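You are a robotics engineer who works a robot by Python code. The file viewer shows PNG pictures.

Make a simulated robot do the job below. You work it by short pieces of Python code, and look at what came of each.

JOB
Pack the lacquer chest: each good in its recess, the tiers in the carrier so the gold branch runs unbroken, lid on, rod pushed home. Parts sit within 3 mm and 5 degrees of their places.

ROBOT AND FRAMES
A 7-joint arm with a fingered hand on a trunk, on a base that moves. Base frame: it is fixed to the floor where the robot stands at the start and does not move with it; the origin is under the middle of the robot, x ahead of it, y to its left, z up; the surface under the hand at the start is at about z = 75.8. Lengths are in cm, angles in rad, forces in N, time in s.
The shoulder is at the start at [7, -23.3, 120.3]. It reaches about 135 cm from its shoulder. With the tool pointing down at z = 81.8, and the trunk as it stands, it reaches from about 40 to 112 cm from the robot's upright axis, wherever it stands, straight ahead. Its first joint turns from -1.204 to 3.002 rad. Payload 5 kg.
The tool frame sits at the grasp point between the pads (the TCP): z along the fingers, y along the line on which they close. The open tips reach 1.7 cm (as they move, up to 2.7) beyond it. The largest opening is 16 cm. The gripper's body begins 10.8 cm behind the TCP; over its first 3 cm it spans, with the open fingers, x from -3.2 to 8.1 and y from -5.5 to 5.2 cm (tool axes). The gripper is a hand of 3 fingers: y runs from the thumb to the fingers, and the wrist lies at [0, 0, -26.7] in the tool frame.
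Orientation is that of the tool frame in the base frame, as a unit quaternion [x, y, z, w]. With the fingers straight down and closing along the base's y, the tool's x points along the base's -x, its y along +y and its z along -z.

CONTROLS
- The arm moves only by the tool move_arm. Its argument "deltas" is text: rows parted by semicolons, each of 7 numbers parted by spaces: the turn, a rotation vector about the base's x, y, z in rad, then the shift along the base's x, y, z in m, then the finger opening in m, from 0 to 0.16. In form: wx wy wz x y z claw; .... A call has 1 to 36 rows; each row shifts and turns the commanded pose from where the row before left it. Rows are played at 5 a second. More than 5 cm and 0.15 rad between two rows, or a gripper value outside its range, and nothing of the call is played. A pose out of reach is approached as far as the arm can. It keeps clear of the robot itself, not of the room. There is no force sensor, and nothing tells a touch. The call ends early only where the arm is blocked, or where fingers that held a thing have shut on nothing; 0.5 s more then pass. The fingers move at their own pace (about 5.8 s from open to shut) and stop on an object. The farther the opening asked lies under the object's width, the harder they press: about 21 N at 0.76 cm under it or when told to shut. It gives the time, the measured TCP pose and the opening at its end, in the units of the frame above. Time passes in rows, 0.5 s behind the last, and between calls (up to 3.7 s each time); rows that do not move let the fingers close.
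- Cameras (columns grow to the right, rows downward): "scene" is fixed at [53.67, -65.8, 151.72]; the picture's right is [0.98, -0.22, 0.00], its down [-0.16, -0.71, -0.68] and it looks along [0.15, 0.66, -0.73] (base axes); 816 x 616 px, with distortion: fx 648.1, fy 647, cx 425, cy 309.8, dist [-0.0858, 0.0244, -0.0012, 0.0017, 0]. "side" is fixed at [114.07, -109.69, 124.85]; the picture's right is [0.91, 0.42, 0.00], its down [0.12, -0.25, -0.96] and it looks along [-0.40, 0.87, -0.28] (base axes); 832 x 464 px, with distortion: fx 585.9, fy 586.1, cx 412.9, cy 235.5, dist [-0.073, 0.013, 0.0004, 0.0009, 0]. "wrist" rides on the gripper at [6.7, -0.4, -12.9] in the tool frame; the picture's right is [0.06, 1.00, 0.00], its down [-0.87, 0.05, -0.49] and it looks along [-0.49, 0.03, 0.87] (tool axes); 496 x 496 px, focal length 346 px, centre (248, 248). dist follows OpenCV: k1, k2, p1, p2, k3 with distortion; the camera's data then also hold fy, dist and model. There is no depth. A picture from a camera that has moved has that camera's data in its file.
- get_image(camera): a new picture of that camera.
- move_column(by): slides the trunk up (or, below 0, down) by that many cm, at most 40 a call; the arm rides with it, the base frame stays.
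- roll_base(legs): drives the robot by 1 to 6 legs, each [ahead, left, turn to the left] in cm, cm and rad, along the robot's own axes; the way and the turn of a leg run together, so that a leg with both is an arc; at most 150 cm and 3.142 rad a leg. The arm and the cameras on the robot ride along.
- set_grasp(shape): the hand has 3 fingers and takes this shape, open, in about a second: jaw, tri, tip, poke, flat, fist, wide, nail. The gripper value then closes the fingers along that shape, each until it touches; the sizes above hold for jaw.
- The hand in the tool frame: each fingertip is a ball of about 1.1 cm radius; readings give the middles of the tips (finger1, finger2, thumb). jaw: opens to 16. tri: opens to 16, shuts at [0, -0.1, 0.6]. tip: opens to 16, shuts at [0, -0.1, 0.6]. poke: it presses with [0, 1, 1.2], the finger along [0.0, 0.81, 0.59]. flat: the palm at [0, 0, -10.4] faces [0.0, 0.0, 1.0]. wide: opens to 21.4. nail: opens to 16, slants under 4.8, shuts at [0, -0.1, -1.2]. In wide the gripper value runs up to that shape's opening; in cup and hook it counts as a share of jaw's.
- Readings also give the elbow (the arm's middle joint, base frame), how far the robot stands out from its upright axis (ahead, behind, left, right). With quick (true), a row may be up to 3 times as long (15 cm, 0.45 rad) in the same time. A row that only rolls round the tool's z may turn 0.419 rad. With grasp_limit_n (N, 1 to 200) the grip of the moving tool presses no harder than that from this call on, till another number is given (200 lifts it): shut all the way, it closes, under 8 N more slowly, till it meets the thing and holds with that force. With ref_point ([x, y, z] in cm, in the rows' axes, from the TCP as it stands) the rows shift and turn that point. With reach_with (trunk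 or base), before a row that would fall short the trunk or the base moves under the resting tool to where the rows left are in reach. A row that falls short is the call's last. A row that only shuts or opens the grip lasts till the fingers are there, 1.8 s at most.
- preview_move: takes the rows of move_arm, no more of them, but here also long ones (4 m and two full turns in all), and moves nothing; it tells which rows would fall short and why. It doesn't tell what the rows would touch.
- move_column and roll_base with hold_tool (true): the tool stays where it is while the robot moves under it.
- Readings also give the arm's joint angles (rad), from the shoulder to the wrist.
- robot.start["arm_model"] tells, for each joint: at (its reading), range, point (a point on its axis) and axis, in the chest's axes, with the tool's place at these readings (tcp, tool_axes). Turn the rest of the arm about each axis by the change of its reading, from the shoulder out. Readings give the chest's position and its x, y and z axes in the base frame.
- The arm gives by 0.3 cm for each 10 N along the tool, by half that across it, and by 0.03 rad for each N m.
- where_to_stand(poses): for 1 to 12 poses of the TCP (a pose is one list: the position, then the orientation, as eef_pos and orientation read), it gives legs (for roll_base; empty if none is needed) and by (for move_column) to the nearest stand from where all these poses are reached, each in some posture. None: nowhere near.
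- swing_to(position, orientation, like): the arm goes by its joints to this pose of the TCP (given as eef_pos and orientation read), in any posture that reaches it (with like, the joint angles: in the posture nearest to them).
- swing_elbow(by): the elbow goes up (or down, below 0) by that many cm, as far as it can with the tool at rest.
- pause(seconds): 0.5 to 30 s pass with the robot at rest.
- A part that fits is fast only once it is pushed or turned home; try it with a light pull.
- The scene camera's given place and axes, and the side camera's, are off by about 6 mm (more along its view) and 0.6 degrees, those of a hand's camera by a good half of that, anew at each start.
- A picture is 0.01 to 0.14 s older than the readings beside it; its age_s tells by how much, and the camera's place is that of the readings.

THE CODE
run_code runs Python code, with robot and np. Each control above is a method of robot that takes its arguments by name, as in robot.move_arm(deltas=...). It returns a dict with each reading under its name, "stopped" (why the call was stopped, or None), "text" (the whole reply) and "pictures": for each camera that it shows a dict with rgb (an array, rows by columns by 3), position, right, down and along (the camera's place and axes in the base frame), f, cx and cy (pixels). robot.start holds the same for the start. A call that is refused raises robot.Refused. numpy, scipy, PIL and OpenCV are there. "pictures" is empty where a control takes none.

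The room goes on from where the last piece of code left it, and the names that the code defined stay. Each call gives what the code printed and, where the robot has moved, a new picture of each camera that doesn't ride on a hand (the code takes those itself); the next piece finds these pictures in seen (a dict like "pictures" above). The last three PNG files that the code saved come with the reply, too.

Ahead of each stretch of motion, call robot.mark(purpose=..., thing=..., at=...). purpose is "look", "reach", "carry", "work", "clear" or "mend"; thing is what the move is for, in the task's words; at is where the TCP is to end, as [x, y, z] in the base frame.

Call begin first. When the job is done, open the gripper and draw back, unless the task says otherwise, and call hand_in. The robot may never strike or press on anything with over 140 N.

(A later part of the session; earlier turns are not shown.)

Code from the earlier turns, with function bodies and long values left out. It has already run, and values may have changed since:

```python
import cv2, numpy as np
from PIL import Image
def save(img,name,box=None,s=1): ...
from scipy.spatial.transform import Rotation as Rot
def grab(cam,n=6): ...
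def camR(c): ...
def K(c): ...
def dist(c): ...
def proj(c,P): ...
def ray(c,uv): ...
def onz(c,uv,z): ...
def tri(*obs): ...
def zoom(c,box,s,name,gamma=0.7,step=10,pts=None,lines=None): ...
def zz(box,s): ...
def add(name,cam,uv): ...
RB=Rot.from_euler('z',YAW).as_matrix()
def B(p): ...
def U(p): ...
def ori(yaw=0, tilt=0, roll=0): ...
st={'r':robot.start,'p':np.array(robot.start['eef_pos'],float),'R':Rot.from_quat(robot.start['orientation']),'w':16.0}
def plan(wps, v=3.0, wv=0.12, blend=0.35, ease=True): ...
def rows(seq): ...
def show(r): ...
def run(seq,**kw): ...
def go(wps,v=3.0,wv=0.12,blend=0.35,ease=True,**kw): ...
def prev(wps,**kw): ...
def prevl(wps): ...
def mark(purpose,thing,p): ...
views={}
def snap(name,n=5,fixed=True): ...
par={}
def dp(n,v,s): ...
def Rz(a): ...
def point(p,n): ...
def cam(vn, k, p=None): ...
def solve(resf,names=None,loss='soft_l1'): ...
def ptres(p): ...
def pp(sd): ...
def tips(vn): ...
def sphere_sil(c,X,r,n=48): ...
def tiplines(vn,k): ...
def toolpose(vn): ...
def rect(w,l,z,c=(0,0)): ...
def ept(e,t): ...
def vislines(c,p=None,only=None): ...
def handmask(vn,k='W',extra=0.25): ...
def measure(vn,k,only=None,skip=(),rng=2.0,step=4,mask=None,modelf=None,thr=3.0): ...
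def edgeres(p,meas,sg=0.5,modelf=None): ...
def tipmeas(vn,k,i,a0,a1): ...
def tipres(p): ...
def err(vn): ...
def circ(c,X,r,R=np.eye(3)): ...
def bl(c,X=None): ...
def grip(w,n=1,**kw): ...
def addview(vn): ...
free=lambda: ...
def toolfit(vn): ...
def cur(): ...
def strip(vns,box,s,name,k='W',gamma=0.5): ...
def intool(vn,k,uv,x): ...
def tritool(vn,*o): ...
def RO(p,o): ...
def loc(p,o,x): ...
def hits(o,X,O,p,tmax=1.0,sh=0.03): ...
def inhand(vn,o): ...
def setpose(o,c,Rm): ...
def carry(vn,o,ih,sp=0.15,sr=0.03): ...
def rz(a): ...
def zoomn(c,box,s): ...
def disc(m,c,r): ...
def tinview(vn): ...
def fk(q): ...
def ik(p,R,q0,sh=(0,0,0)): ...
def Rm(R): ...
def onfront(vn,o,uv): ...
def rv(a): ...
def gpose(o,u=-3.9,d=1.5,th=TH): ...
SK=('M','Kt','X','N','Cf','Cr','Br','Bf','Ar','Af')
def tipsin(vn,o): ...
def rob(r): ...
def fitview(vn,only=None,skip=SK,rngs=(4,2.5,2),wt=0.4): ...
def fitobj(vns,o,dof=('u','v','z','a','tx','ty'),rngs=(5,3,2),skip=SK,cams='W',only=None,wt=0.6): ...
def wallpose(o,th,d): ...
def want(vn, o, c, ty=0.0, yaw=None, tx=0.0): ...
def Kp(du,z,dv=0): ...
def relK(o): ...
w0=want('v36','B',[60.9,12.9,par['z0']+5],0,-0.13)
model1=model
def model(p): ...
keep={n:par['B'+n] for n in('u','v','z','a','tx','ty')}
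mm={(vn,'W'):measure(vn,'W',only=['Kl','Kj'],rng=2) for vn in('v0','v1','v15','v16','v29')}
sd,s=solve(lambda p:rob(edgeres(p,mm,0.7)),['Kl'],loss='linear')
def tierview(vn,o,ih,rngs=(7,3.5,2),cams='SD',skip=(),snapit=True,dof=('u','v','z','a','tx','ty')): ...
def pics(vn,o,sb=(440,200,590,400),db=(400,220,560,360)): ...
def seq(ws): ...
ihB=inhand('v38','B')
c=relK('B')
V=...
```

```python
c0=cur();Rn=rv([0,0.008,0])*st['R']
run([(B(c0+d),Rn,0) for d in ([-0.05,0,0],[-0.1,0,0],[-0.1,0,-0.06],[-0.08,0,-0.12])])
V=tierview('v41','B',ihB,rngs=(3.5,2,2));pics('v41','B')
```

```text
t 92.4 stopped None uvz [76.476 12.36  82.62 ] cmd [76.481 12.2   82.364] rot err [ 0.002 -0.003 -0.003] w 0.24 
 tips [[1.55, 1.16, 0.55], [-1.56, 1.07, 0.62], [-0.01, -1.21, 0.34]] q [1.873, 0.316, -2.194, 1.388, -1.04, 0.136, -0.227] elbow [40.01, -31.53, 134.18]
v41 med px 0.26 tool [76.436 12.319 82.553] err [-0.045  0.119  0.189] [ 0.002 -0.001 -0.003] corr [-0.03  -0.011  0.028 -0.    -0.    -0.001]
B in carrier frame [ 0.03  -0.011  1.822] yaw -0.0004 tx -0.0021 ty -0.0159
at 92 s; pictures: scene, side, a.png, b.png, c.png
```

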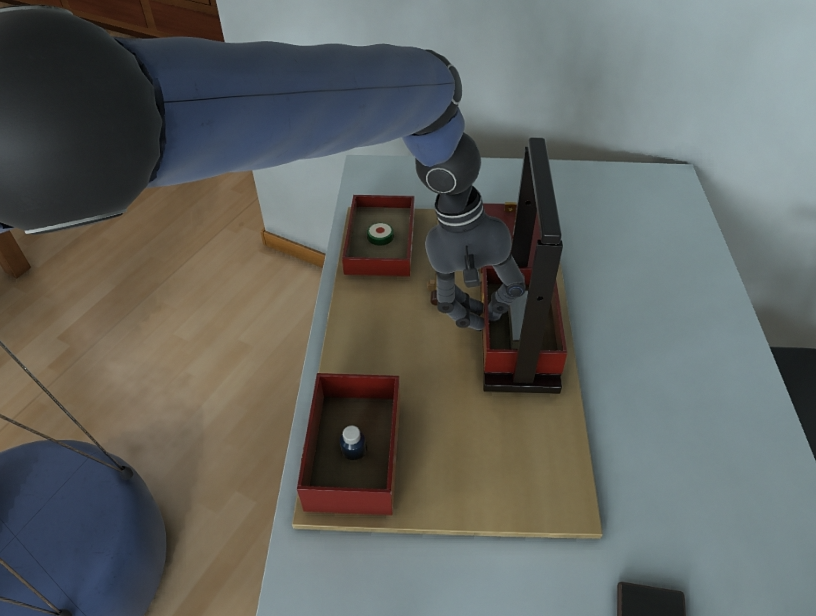

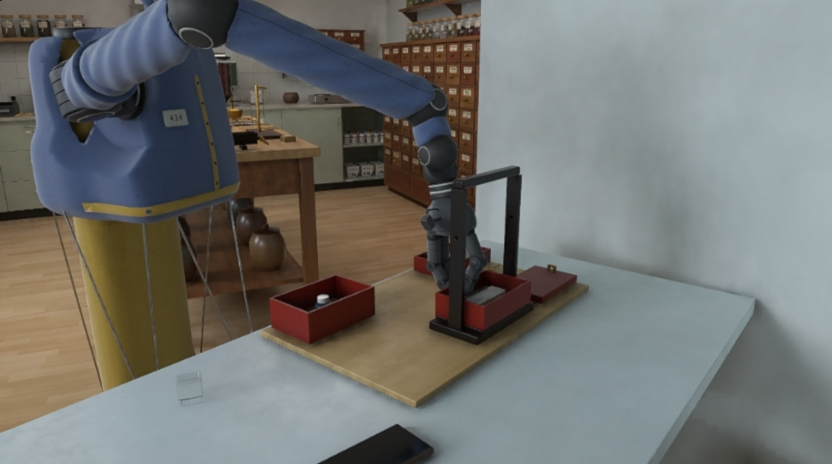

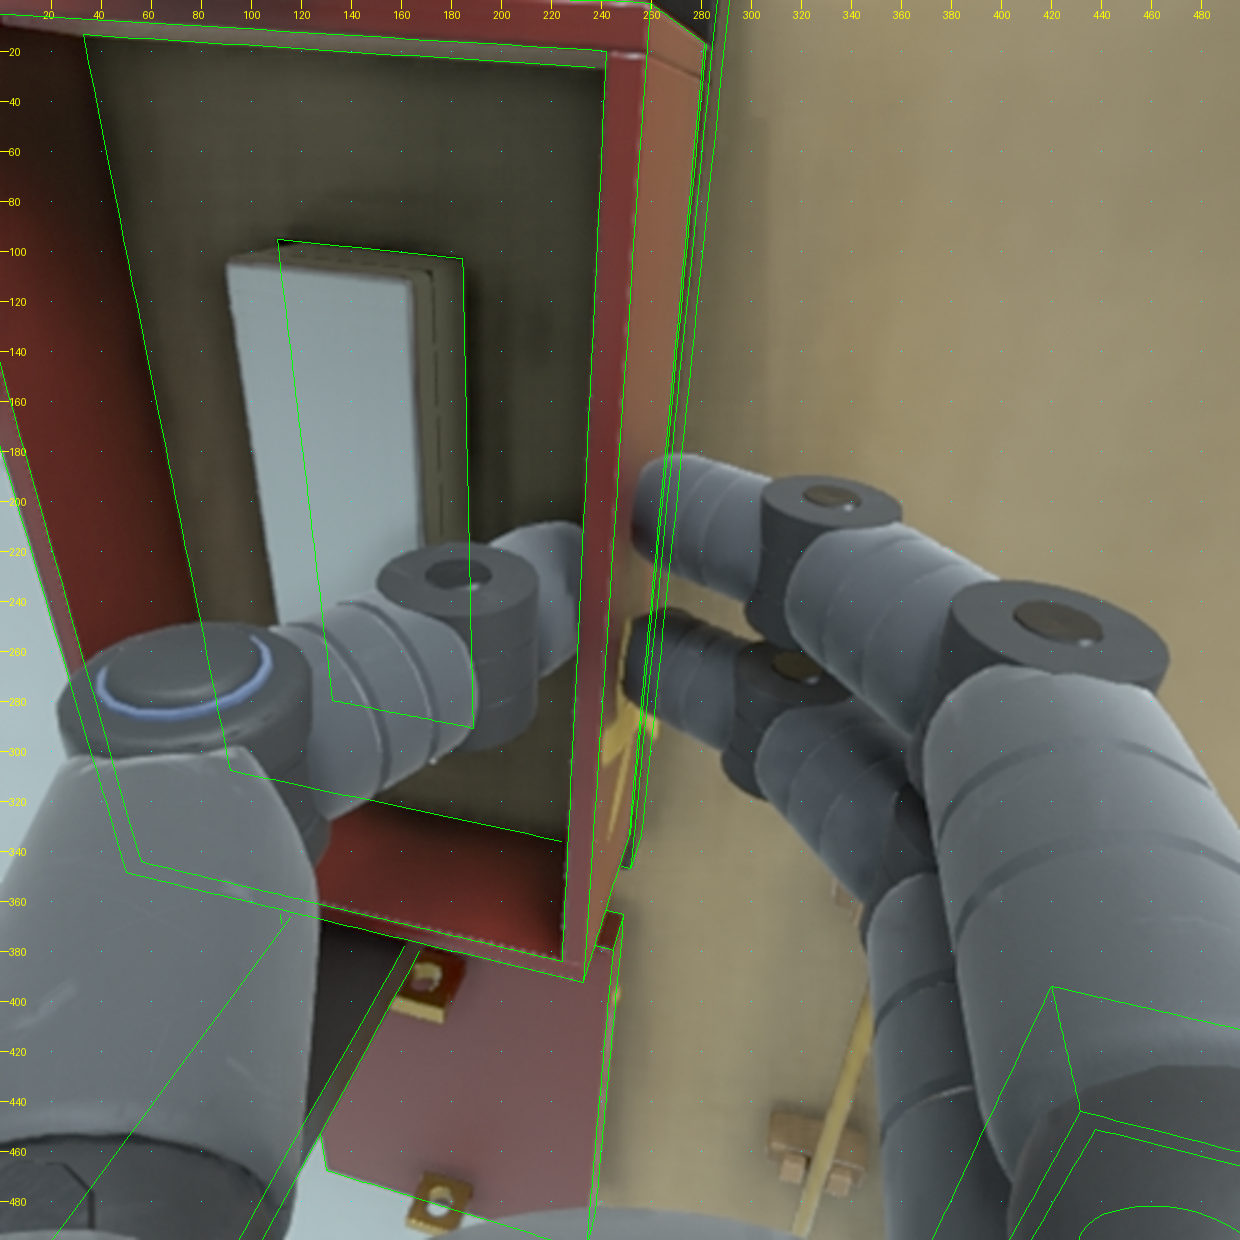

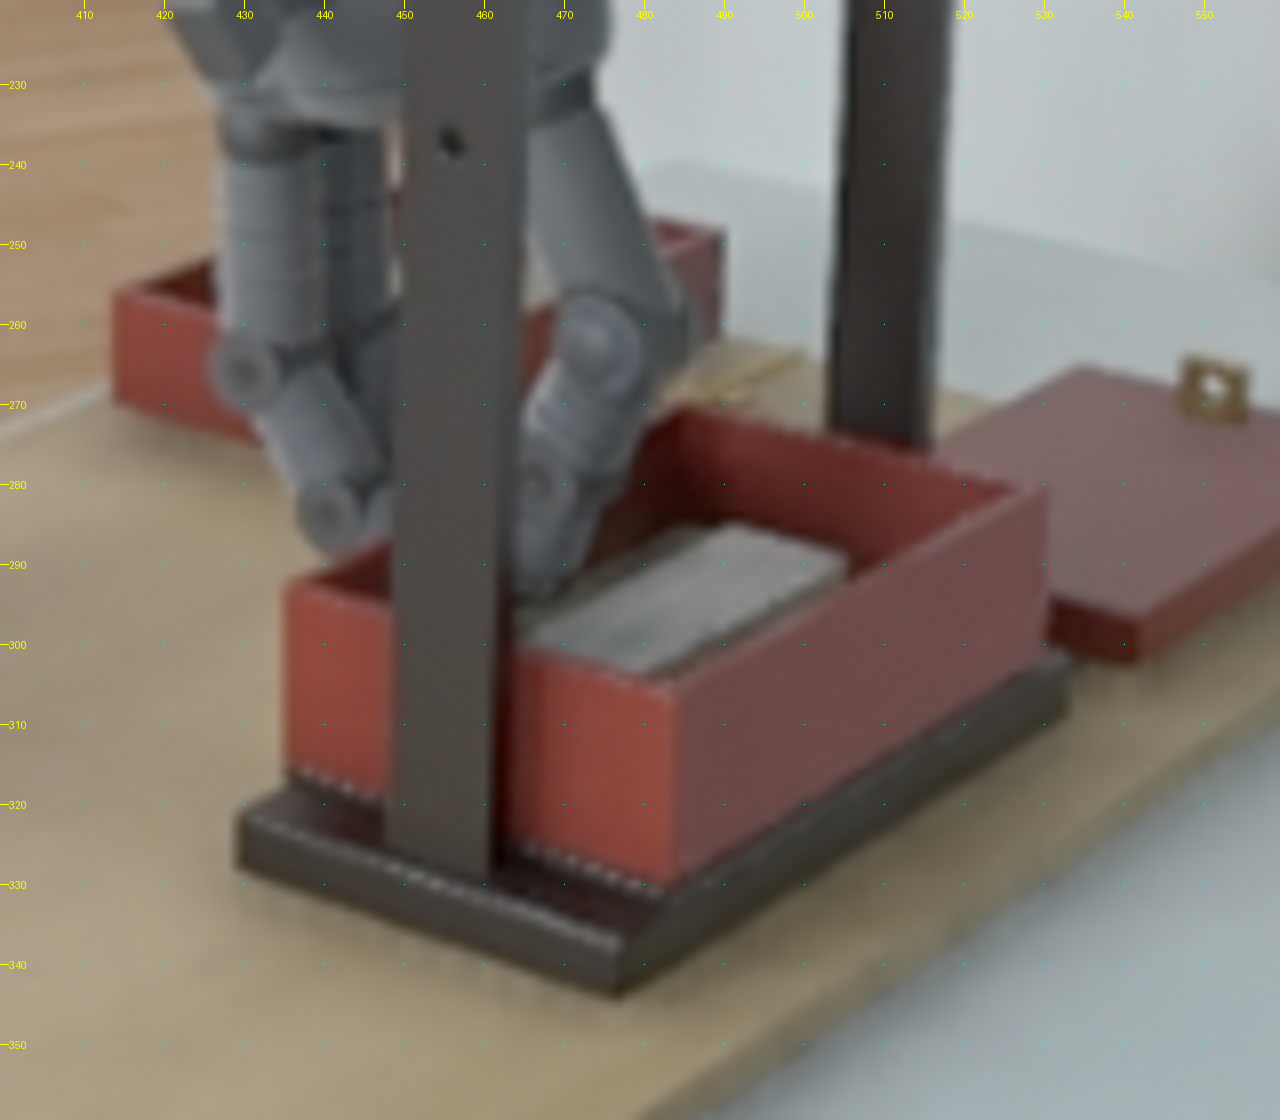

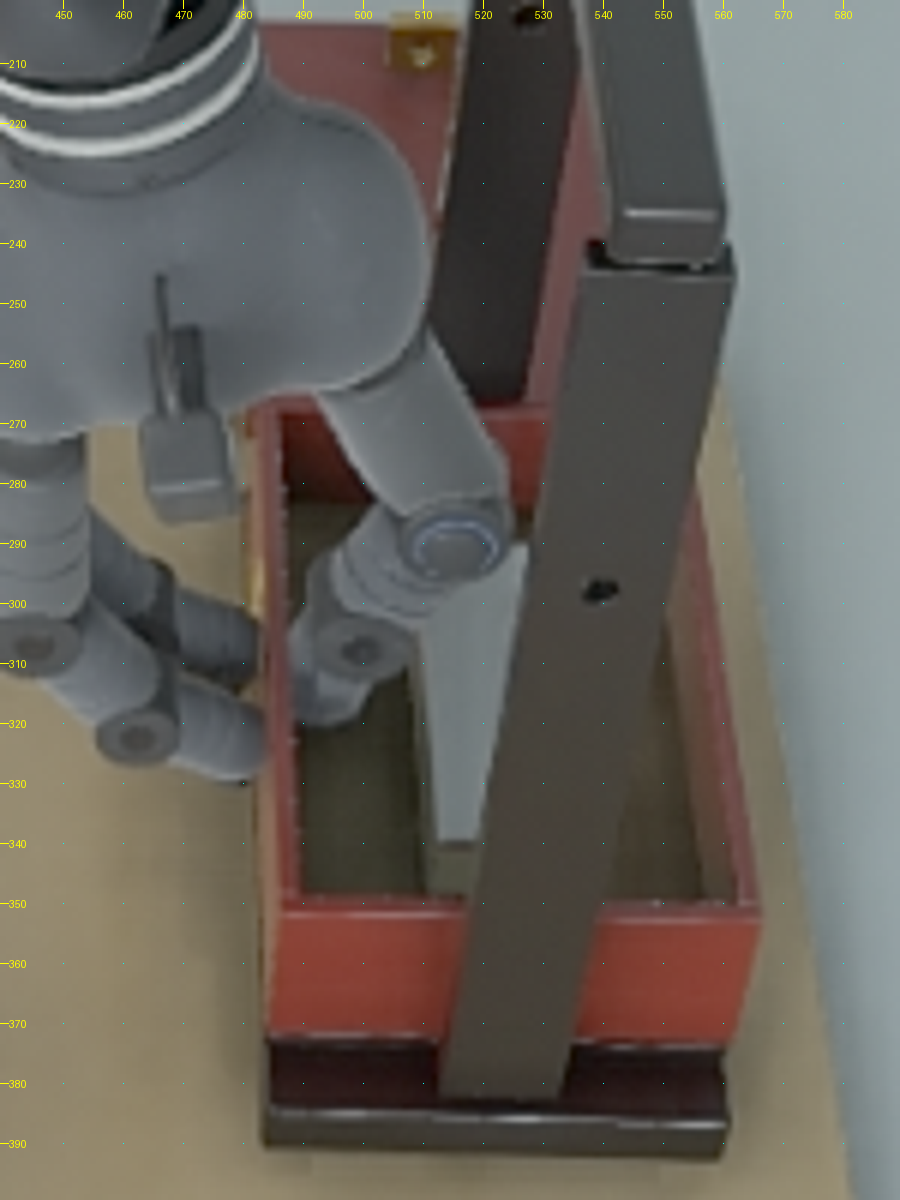

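```python
mark('clear','bottom tier (with the box)',(75,12.2,87))
c0=cur()
run([(B(c0+[0.02,0,0.1]),st['R'],0),(B(c0+[0.02,0,0.1]),st['R'],1.6)])
V=tierview('v42','B',ihB,rngs=(3.5,2,2))
for vn in('v40','v42'): fitobj(vn,'B',cams='SD',rngs=(3,2.5));relK('B')
Image.fromarray(np.vstack([zoomn(views[vn]['D'],(425,285,540,345),12) for vn in('v41','v42')])).save('a.png')
Image.fromarray(np.vstack([zoomn(views[vn]['S'],(475,345,575,395),12) for vn in('v41','v42')])).save('b.png')
```

```text
t 93.7 stopped None uvz [76.573 12.385 82.46 ] cmd [76.501 12.2   82.464] rot err [ 0.001 -0.001 -0.003] w 1.57 
 tips [[1.51, 1.78, 0.59], [-1.51, 1.89, 0.61], [-0.02, -2.04, 0.51]] q [1.871, 0.318, -2.194, 1.388, -1.04, 0.136, -0.227] elbow [39.85, -31.93, 134.47]
v42 med px 0.28 tool [76.46  12.249 82.372] err [-0.041  0.049 -0.093] [ 0.004 -0.001 -0.003] corr [ 0.046  0.039 -0.032  0.     0.001 -0.001]
B in carrier frame [ 0.018 -0.01   1.723] yaw -0.0000 tx -0.0008 ty -0.0007
B n 238 med 0.16 Bu=81.843(0.029)  Bv=12.221(0.059)  Bz=1.809(0.039)  Ba=-0.012(0.003)  Btx=-0.007(0.004)  Bty=-0.018(0.006)
B in carrier frame [ 0.045 -0.05   1.809] yaw -0.0001 tx -0.0068 ty -0.0183
B n 255 med 0.21 Bu=81.829(0.028)  Bv=12.223(0.063)  Bz=1.734(0.043)  Ba=-0.012(0.003)  Btx=-0.008(0.004)  Bty=-0.004(0.006)
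B in carrier frame [ 0.031 -0.048  1.734] yaw 0.0001 tx -0.0080 ty -0.0040
at 94 s; pictures: scene, side, a.png, b.png
```

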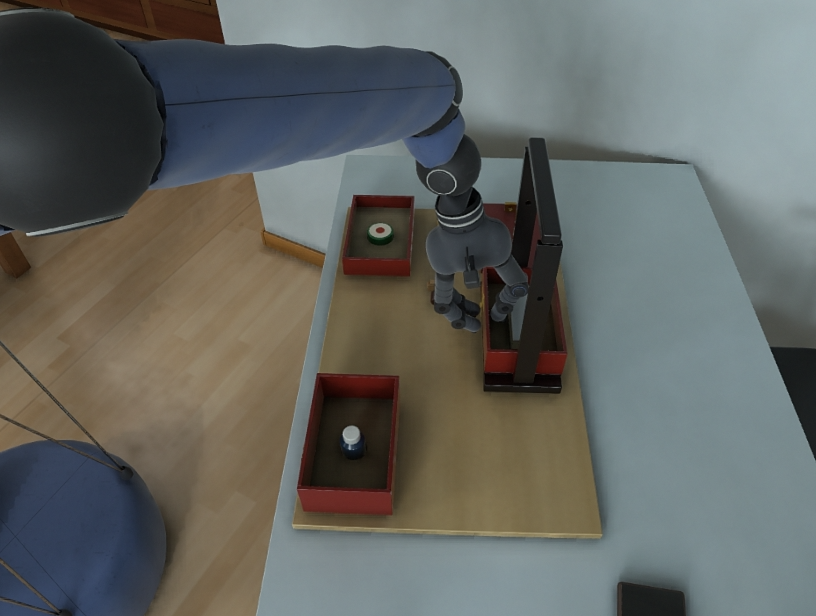

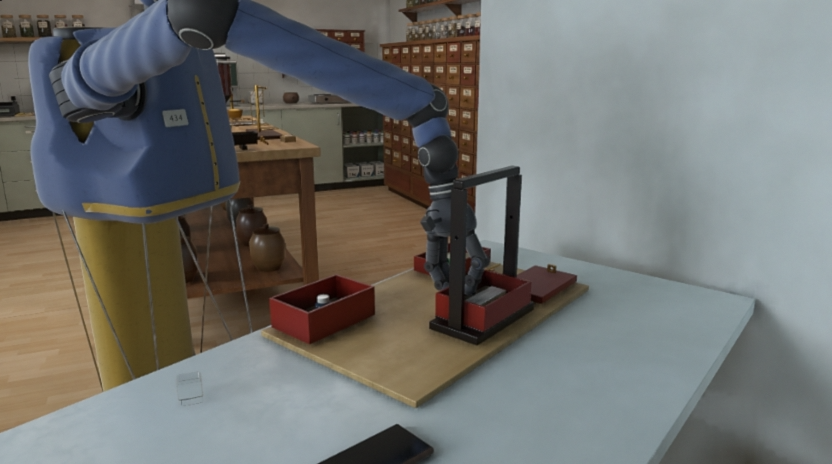

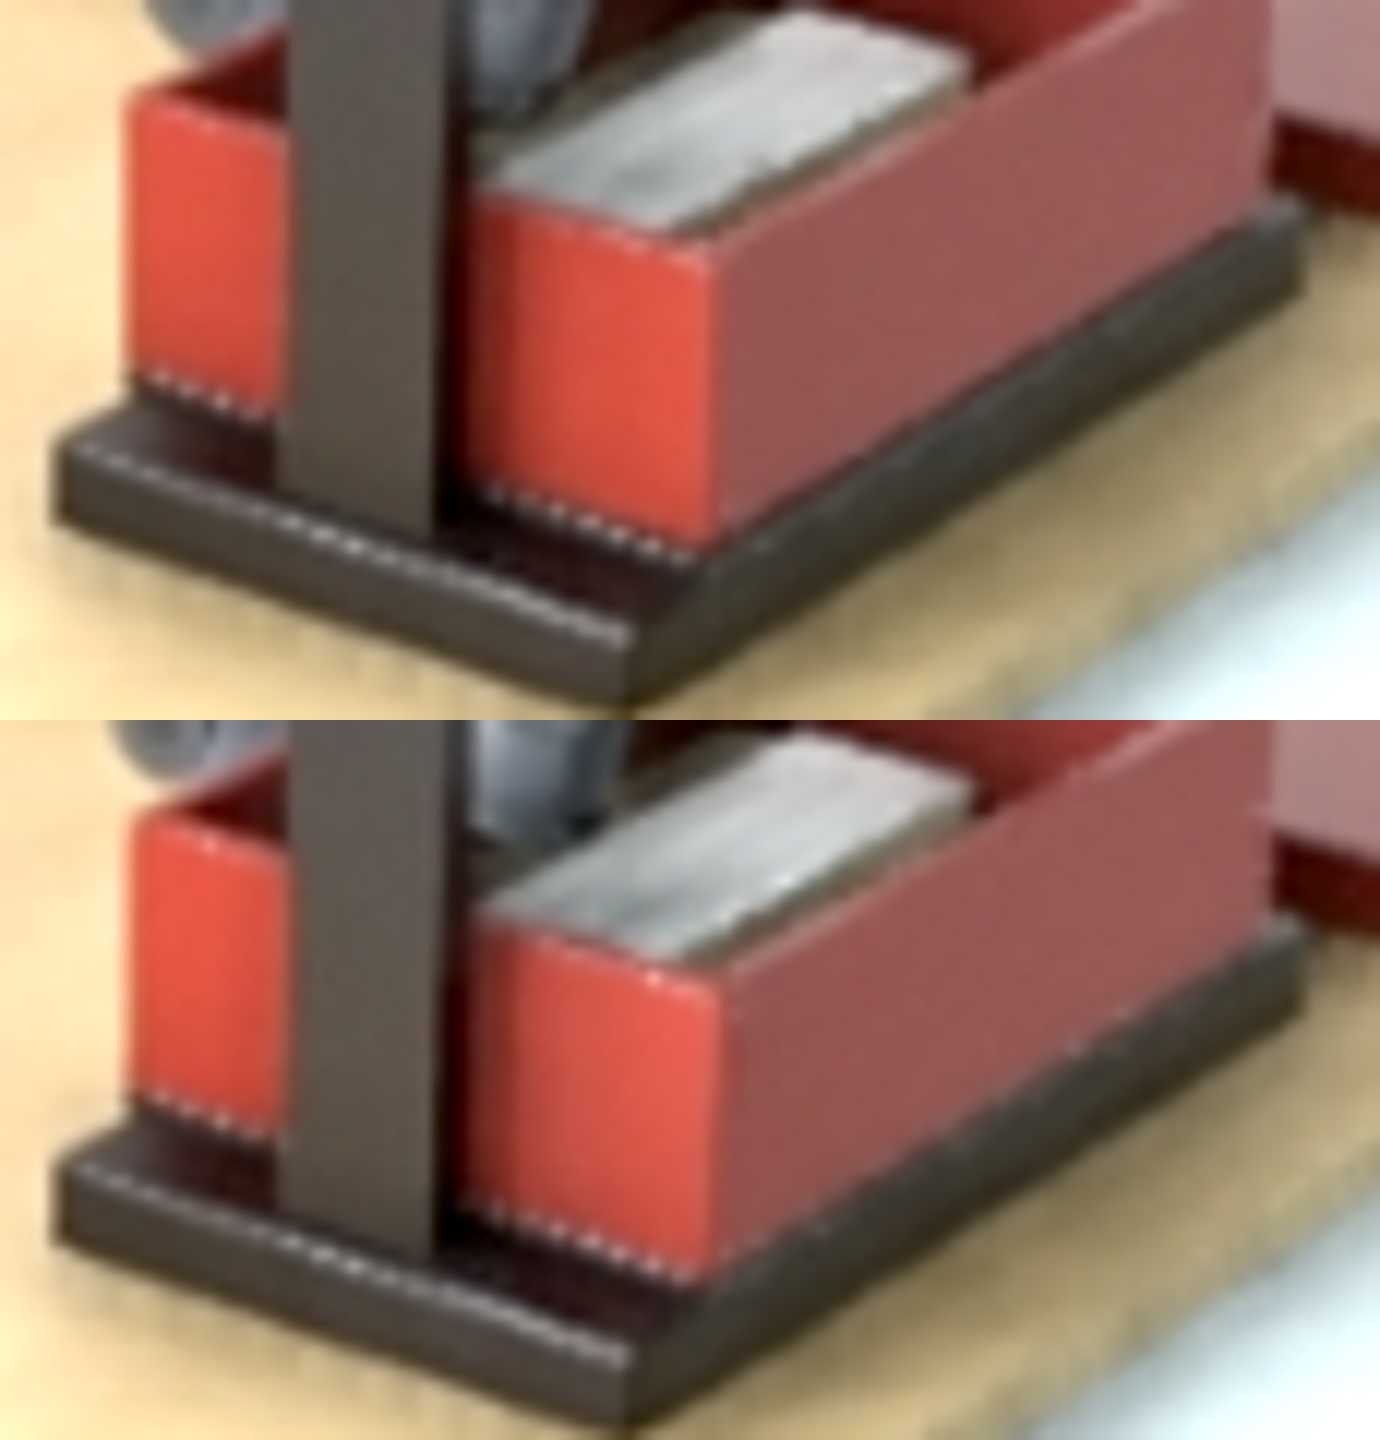

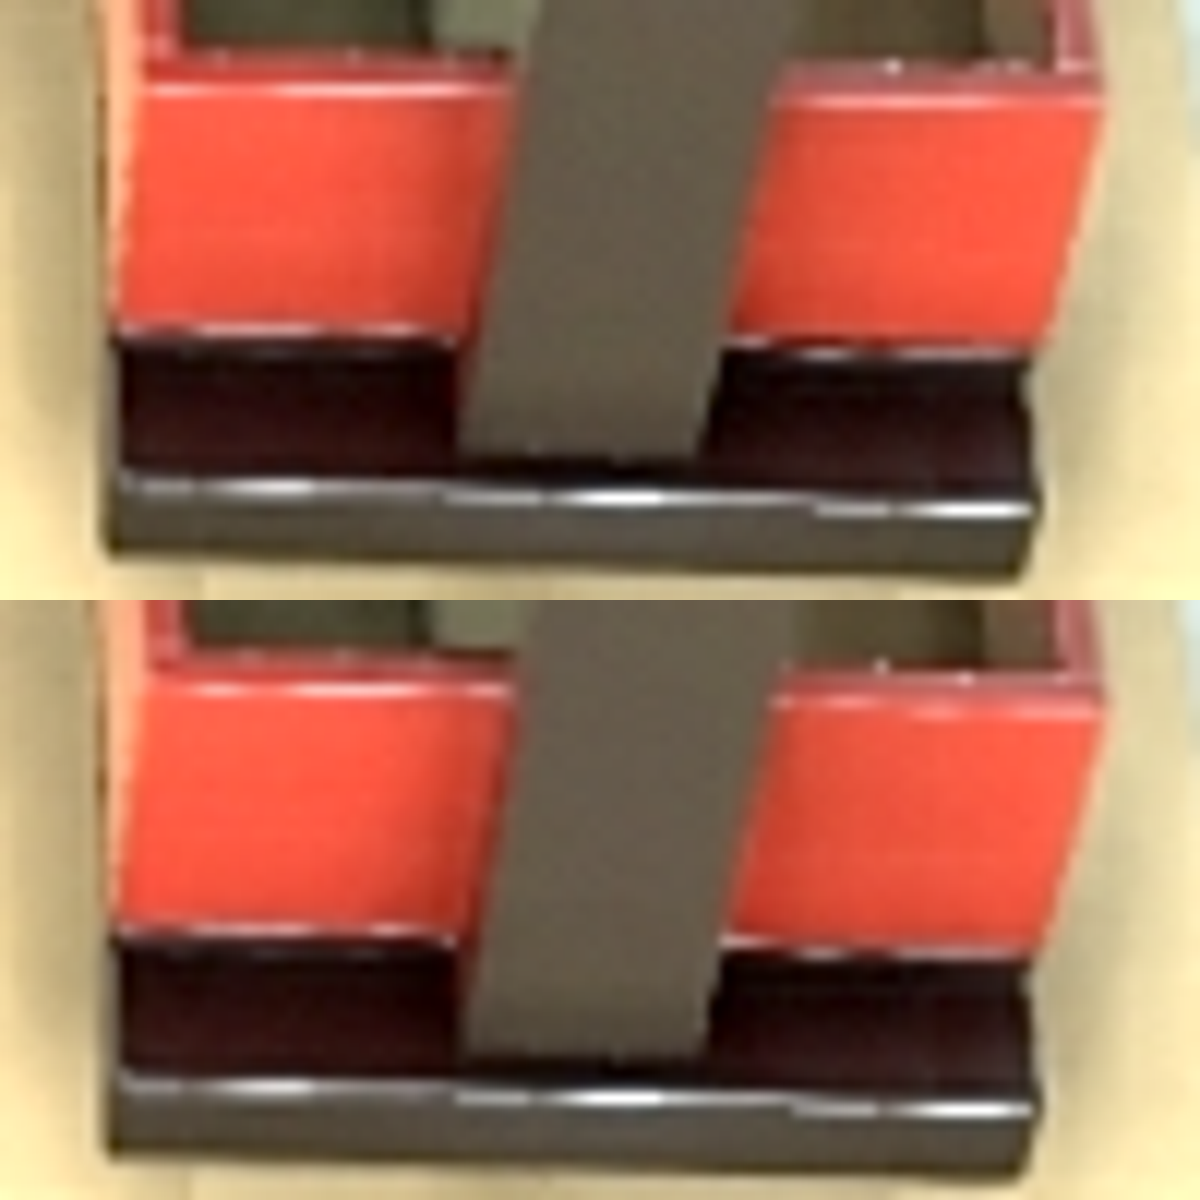

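```python
g,Rg=wallpose('A',0.24,1.8);e=np.array([-0.13,0,0.03])
go([(cur()+[-0.7,0,3.6],None,2.0),((72,10.5,88.3),None,2.2)],v=2,ease=False)
mark('reach','middle tier (with the bottle)',g)
go([(g-e+[-0.4,0,6.2],Rg,2.4),(g-e,Rg,2.0)],v=2.8,blend=0.45)
V=tierview('v43','A',None,rngs=(3.5,2,2),dof=('u','v','a'));print(g,tipsin('v43','A'))
zoom(V['W'],(0,0,496,496),2,'a.png',step=20,lines=vislines(cam('v43','W'),only='ABCKPL'))
```

```text
t 95.2 stopped None uvz [71.965 10.62  88.26 ] cmd [72.  10.5 88.3] rot err [ 0.003 -0.005 -0.005] w 2.01 
 tips [[1.54, 2.08, 0.61], [-1.52, 2.13, 0.68], [0.02, -2.25, 0.51]] q [1.963, 0.382, -2.166, 1.555, -1.094, 0.129, -0.157] elbow [37.44, -35.36, 138.78]
t 98.5 stopped None uvz [53.708 -8.373 81.9  ] cmd [53.639 -8.507 82.105] rot err [-0.     0.003 -0.003] w 2.03 
 tips [[1.54, 2.08, 0.61], [-1.52, 2.13, 0.68], [0.02, -2.25, 0.51]] q [1.974, 0.782, -2.194, 2.133, -1.138, -0.171, -0.037] elbow [26.81, -54.44, 134.65]
v43 med px 0.22 tool [53.641 -8.524 81.93 ] err [ 0.002 -0.017 -0.174] [ 0.003  0.005 -0.002] corr [-0.025 -0.055  0.109  0.002 -0.002 -0.001]
A in carrier frame [-22.658 -21.125   0.   ] yaw -0.0008 tx 0.0000 ty 0.0000
[53.509 -8.507 82.135] [[-7.127 -1.55  -2.589]
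 [-7.161  1.51  -2.66 ]
 [-2.941 -0.03  -1.478]]
at 98 s; pictures: scene, side, a.png
```

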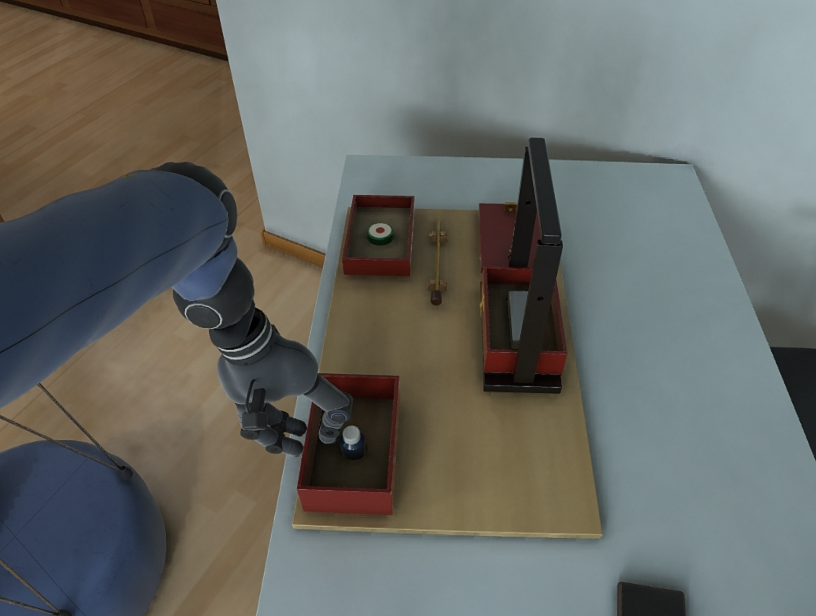

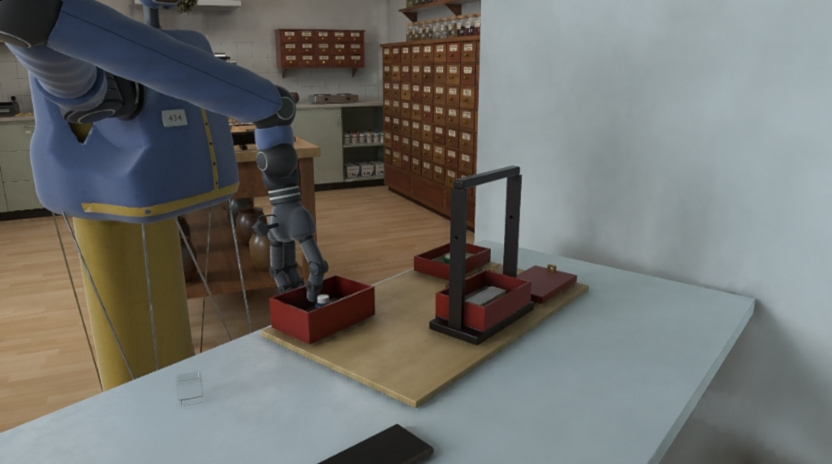

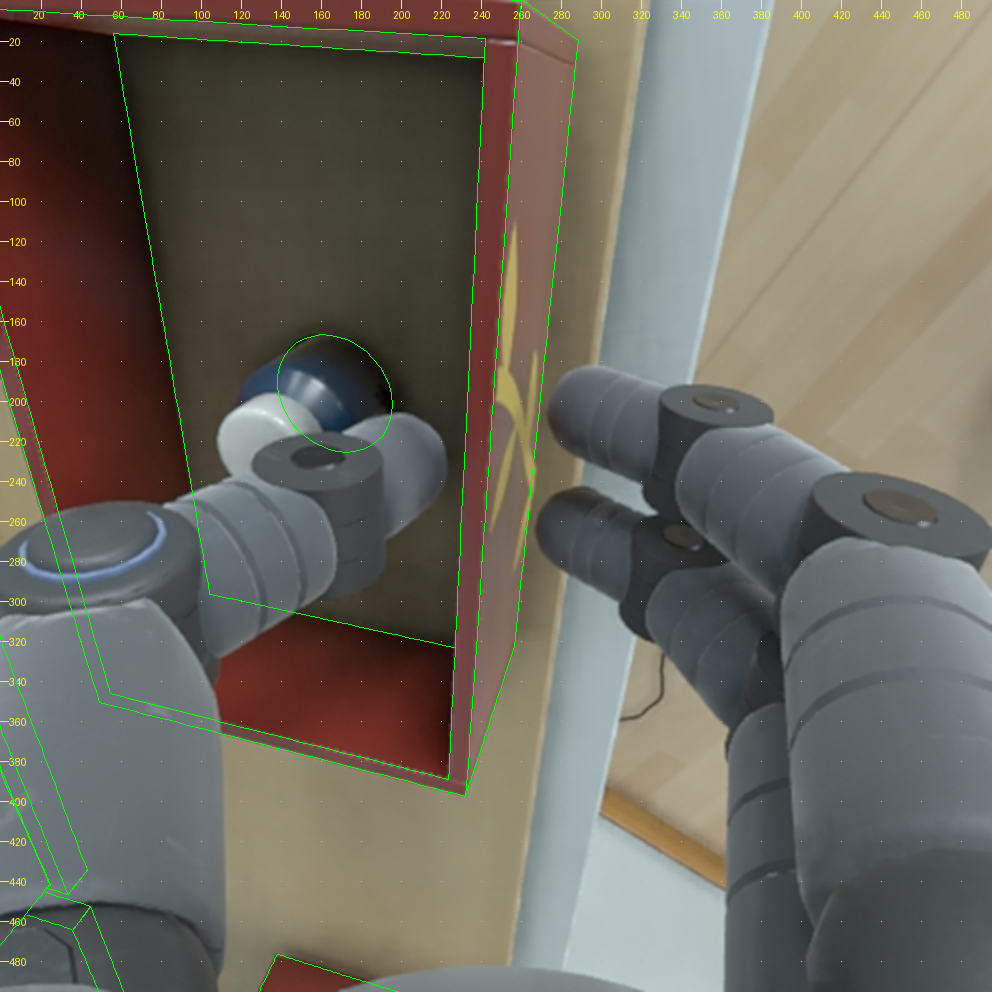

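```python
c0=cur()
run([(B(c0+[-0.1,0,0]),st['R'],1.5),(B(c0+[-0.1,0,0]),st['R'],0),(B(c0+[-0.1,0,0]),st['R'],0)])
ihA=inhand('v43','A')
mark('carry','middle tier (with the bottle)',(76.4,12.3,88.2))
go([(cur()+[0,0,1.5],None,0)],v=0.6,ease=False)
V=tierview('v44','A',ihA,rngs=(8,5,3,2));ihA=inhand('v44','A')
if par['Az']>1.0 and abs(par['Aty'])<0.1 and not st['r']['stopped']:
    go([want('v44','A',[59.5,-6,par['z0']+6]),want('v44','A',Kp(-16,8.5)),want('v44','A',Kp(-8,8.2))],v=2.3,wv=0.05,blend=0.45)
    V=tierview('v45','A',ihA,rngs=(8,4,2));ihA=inhand('v45','A')
zoom(V['W'],(0,0,496,496),2,'a.png',step=20,lines=vislines(cam(list(views)[-1],'W'),only='ABCKPL'))
```

```text
t 100.3 stopped None uvz [53.544 -8.538 81.94 ] cmd [53.539 -8.507 82.105] rot err [ 0.004  0.004 -0.001] w 0.18 
 tips [[1.5, 1.12, 0.61], [-1.55, 1.01, 0.61], [-0.03, -1.17, 0.41]] q [1.974, 0.785, -2.194, 2.136, -1.138, -0.173, -0.037] elbow [26.91, -54.45, 134.56]
t 101.2 stopped None uvz [53.558 -8.431 83.6  ] cmd [53.539 -8.507 83.605] rot err [ 0.002  0.003 -0.001] w 0.18 
 tips [[1.5, 1.12, 0.61], [-1.55, 1.01, 0.61], [-0.03, -1.17, 0.41]] q [1.995, 0.789, -2.18, 2.143, -1.155, -0.15, -0.031] elbow [26.36, -55.17, 135.57]
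v44 med px 0.25 tool [53.576 -8.532 83.556] err [ 0.037 -0.025 -0.049] [0.005 0.003 0.001] corr [ 0.066 -0.008 -0.084 -0.    -0.002  0.001]
A in carrier frame [-22.631 -21.117   1.517] yaw -0.0063 tx 0.0004 ty 0.0086
t 104.9 stopped None uvz [68.382 12.591 90.45 ] cmd [68.381 12.401 90.241] rot err [ 0.003 -0.003  0.004] w 0.18 
 tips [[1.5, 1.12, 0.61], [-1.55, 1.01, 0.61], [-0.03, -1.17, 0.41]] q [1.965, 0.391, -2.086, 1.634, -1.164, 0.084, -0.103] elbow [37.19, -35.45, 139.02]
v45 med px 0.25 tool [68.231 12.491 90.35 ] err [-0.15   0.09   0.109] [0.004 0.    0.005] corr [-0.057  0.033  0.061 -0.001 -0.004  0.001]
A in carrier frame [-8.186  0.129  8.368] yaw 0.0025 tx -0.0003 ty 0.0011
at 105 s; pictures: scene, side, a.png
```

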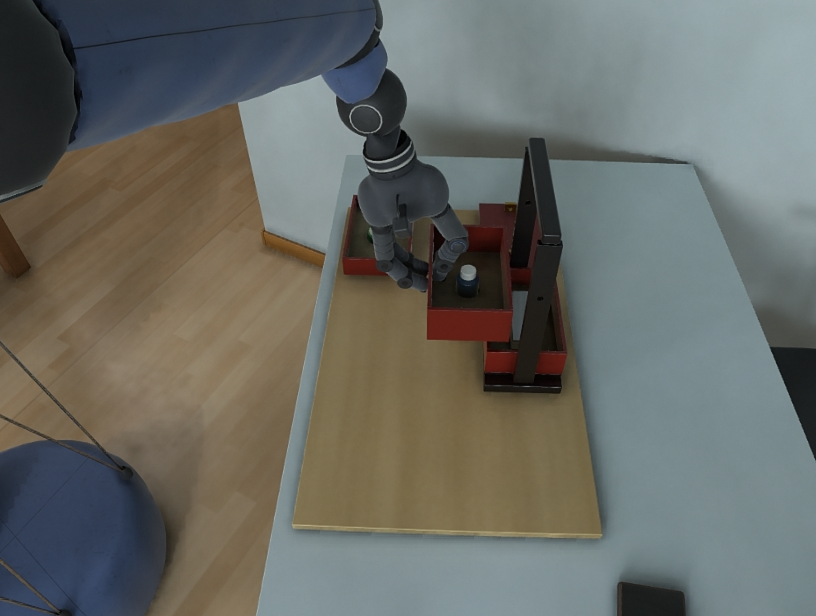

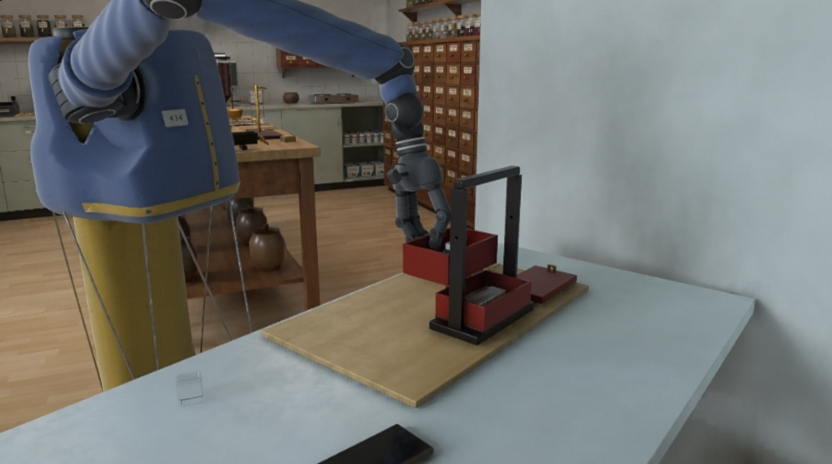

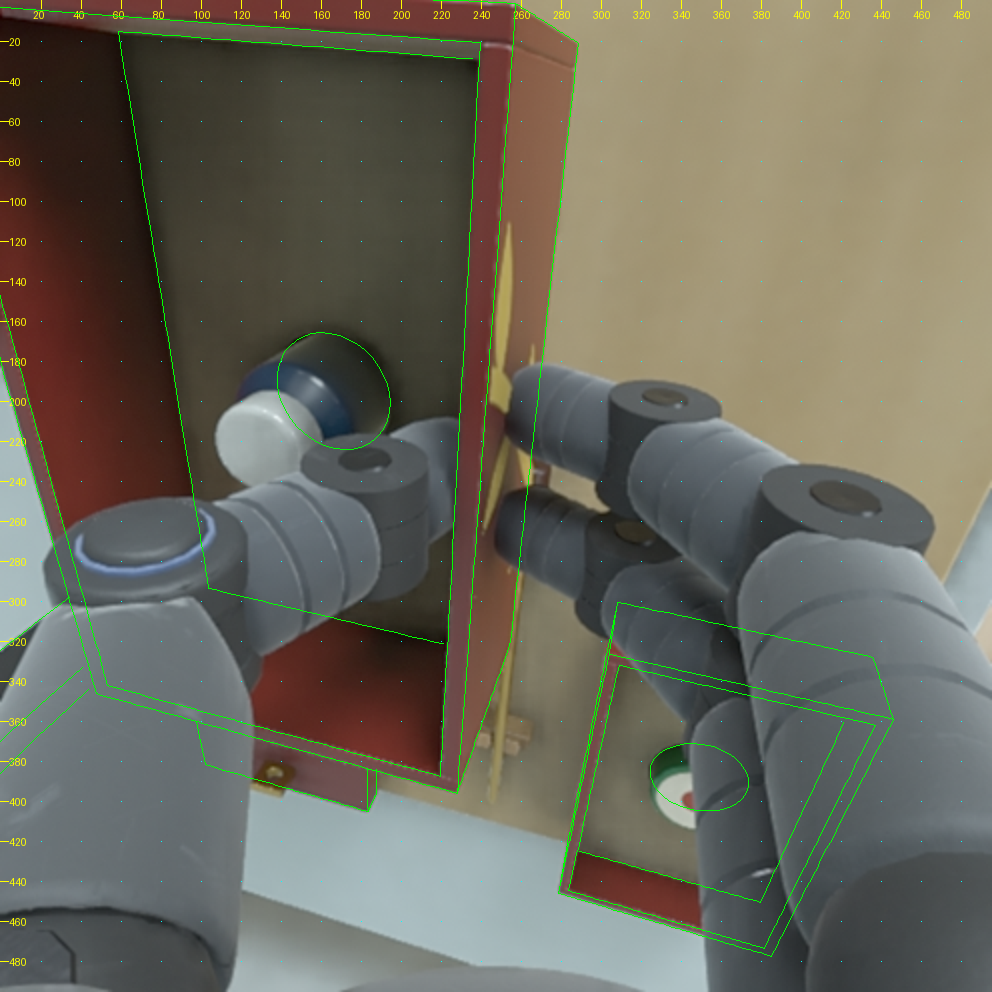

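```python
def seat(o,vprev,k,zs,ih,du=0.02):
    go([want(vprev,o,Kp(-1.5,zs+1.25,-0.05)),want(vprev,o,Kp(du-0.04,zs+0.7,-0.05))],v=1.3)
    vn=f'v{k}';tierview(vn,o,ih);c=relK(o)
    if abs(c[0]-du)>0.07 or abs(c[1])>0.07:
        run(seq([want(vn,o,Kp(du,z)) for z in (zs+0.62,zs+0.56,zs+0.54)]))
        vn=f'v{k+1}';tierview(vn,o,ih,rngs=(3.5,2,2));c=relK(o)
    if abs(c[0]-du)<0.09 and abs(c[1])<0.09:
        run(seq([want(vn,o,Kp(du,zs+z)) for z in (0.42,0.27,0.12,-0.04)]))
        vn=f'v{k+2}';tierview(vn,o,ih,rngs=(3.5,2,2))
    return vn
vn=seat('A','v45',46,6.28,ihA);pics(vn,'A',db=(400,200,560,350))
```

```text
t 107.1 stopped None uvz [76.496 12.159 88.74 ] cmd [76.539 12.136 88.848] rot err [ 0.003 -0.004  0.006] w 0.18 
 tips [[1.5, 1.12, 0.61], [-1.55, 1.01, 0.61], [-0.03, -1.17, 0.41]] q [1.92, 0.346, -2.124, 1.41, -1.122, 0.14, -0.257] elbow [38.75, -33.33, 136.92]
v46 med px 0.27 tool [76.452 12.161 88.887] err [-0.087  0.025  0.039] [ 0.003 -0.001  0.006] corr [ 0.042  0.012 -0.048 -0.002 -0.003 -0.   ]
A in carrier frame [ 0.02  -0.106  6.902] yaw 0.0021 tx 0.0019 ty 0.0041
A in carrier frame [ 0.02  -0.106  6.902] yaw 0.0021 tx 0.0019 ty 0.0041
t 107.9 stopped None uvz [76.544 12.213 88.61 ] cmd [76.521 12.263 88.744] rot err [ 0.005 -0.     0.008] w 0.18 
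 tips [[1.5, 1.12, 0.61], [-1.55, 1.01, 0.61], [-0.03, -1.17, 0.41]] q [1.918, 0.346, -2.124, 1.412, -1.122, 0.138, -0.255] elbow [38.58, -33.22, 136.97]
v47 med px 0.26 tool [76.447 12.243 88.755] err [-0.074 -0.02   0.011] [0.006 0.001 0.008] corr [-0.056 -0.008  0.081  0.001 -0.002 -0.   ]
A in carrier frame [ 0.014 -0.023  6.771] yaw 0.0020 tx 0.0023 ty 0.0040
A in carrier frame [ 0.014 -0.023  6.771] yaw 0.0020 tx 0.0023 ty 0.0040
t 109.0 stopped None uvz [76.558 12.402 88.28 ] cmd [76.508 12.308 88.192] rot err [ 0.001 -0.    -0.   ] w 0.18 
 tips [[1.5, 1.12, 0.61], [-1.55, 1.01, 0.61], [-0.03, -1.17, 0.41]] q [1.911, 0.337, -2.126, 1.405, -1.126, 0.131, -0.246] elbow [39.02, -32.78, 136.46]
v48 med px 0.27 tool [76.495 12.348 88.269] err [-0.013  0.04   0.078] [0.001 0.    0.002] corr [ 0.014  0.021  0.089 -0.    -0.002 -0.001]
A in carrier frame [0.076 0.058 6.323] yaw 0.0009 tx -0.0012 ty 0.0002
at 109 s; pictures: scene, side, a.png, b.png, c.png
```

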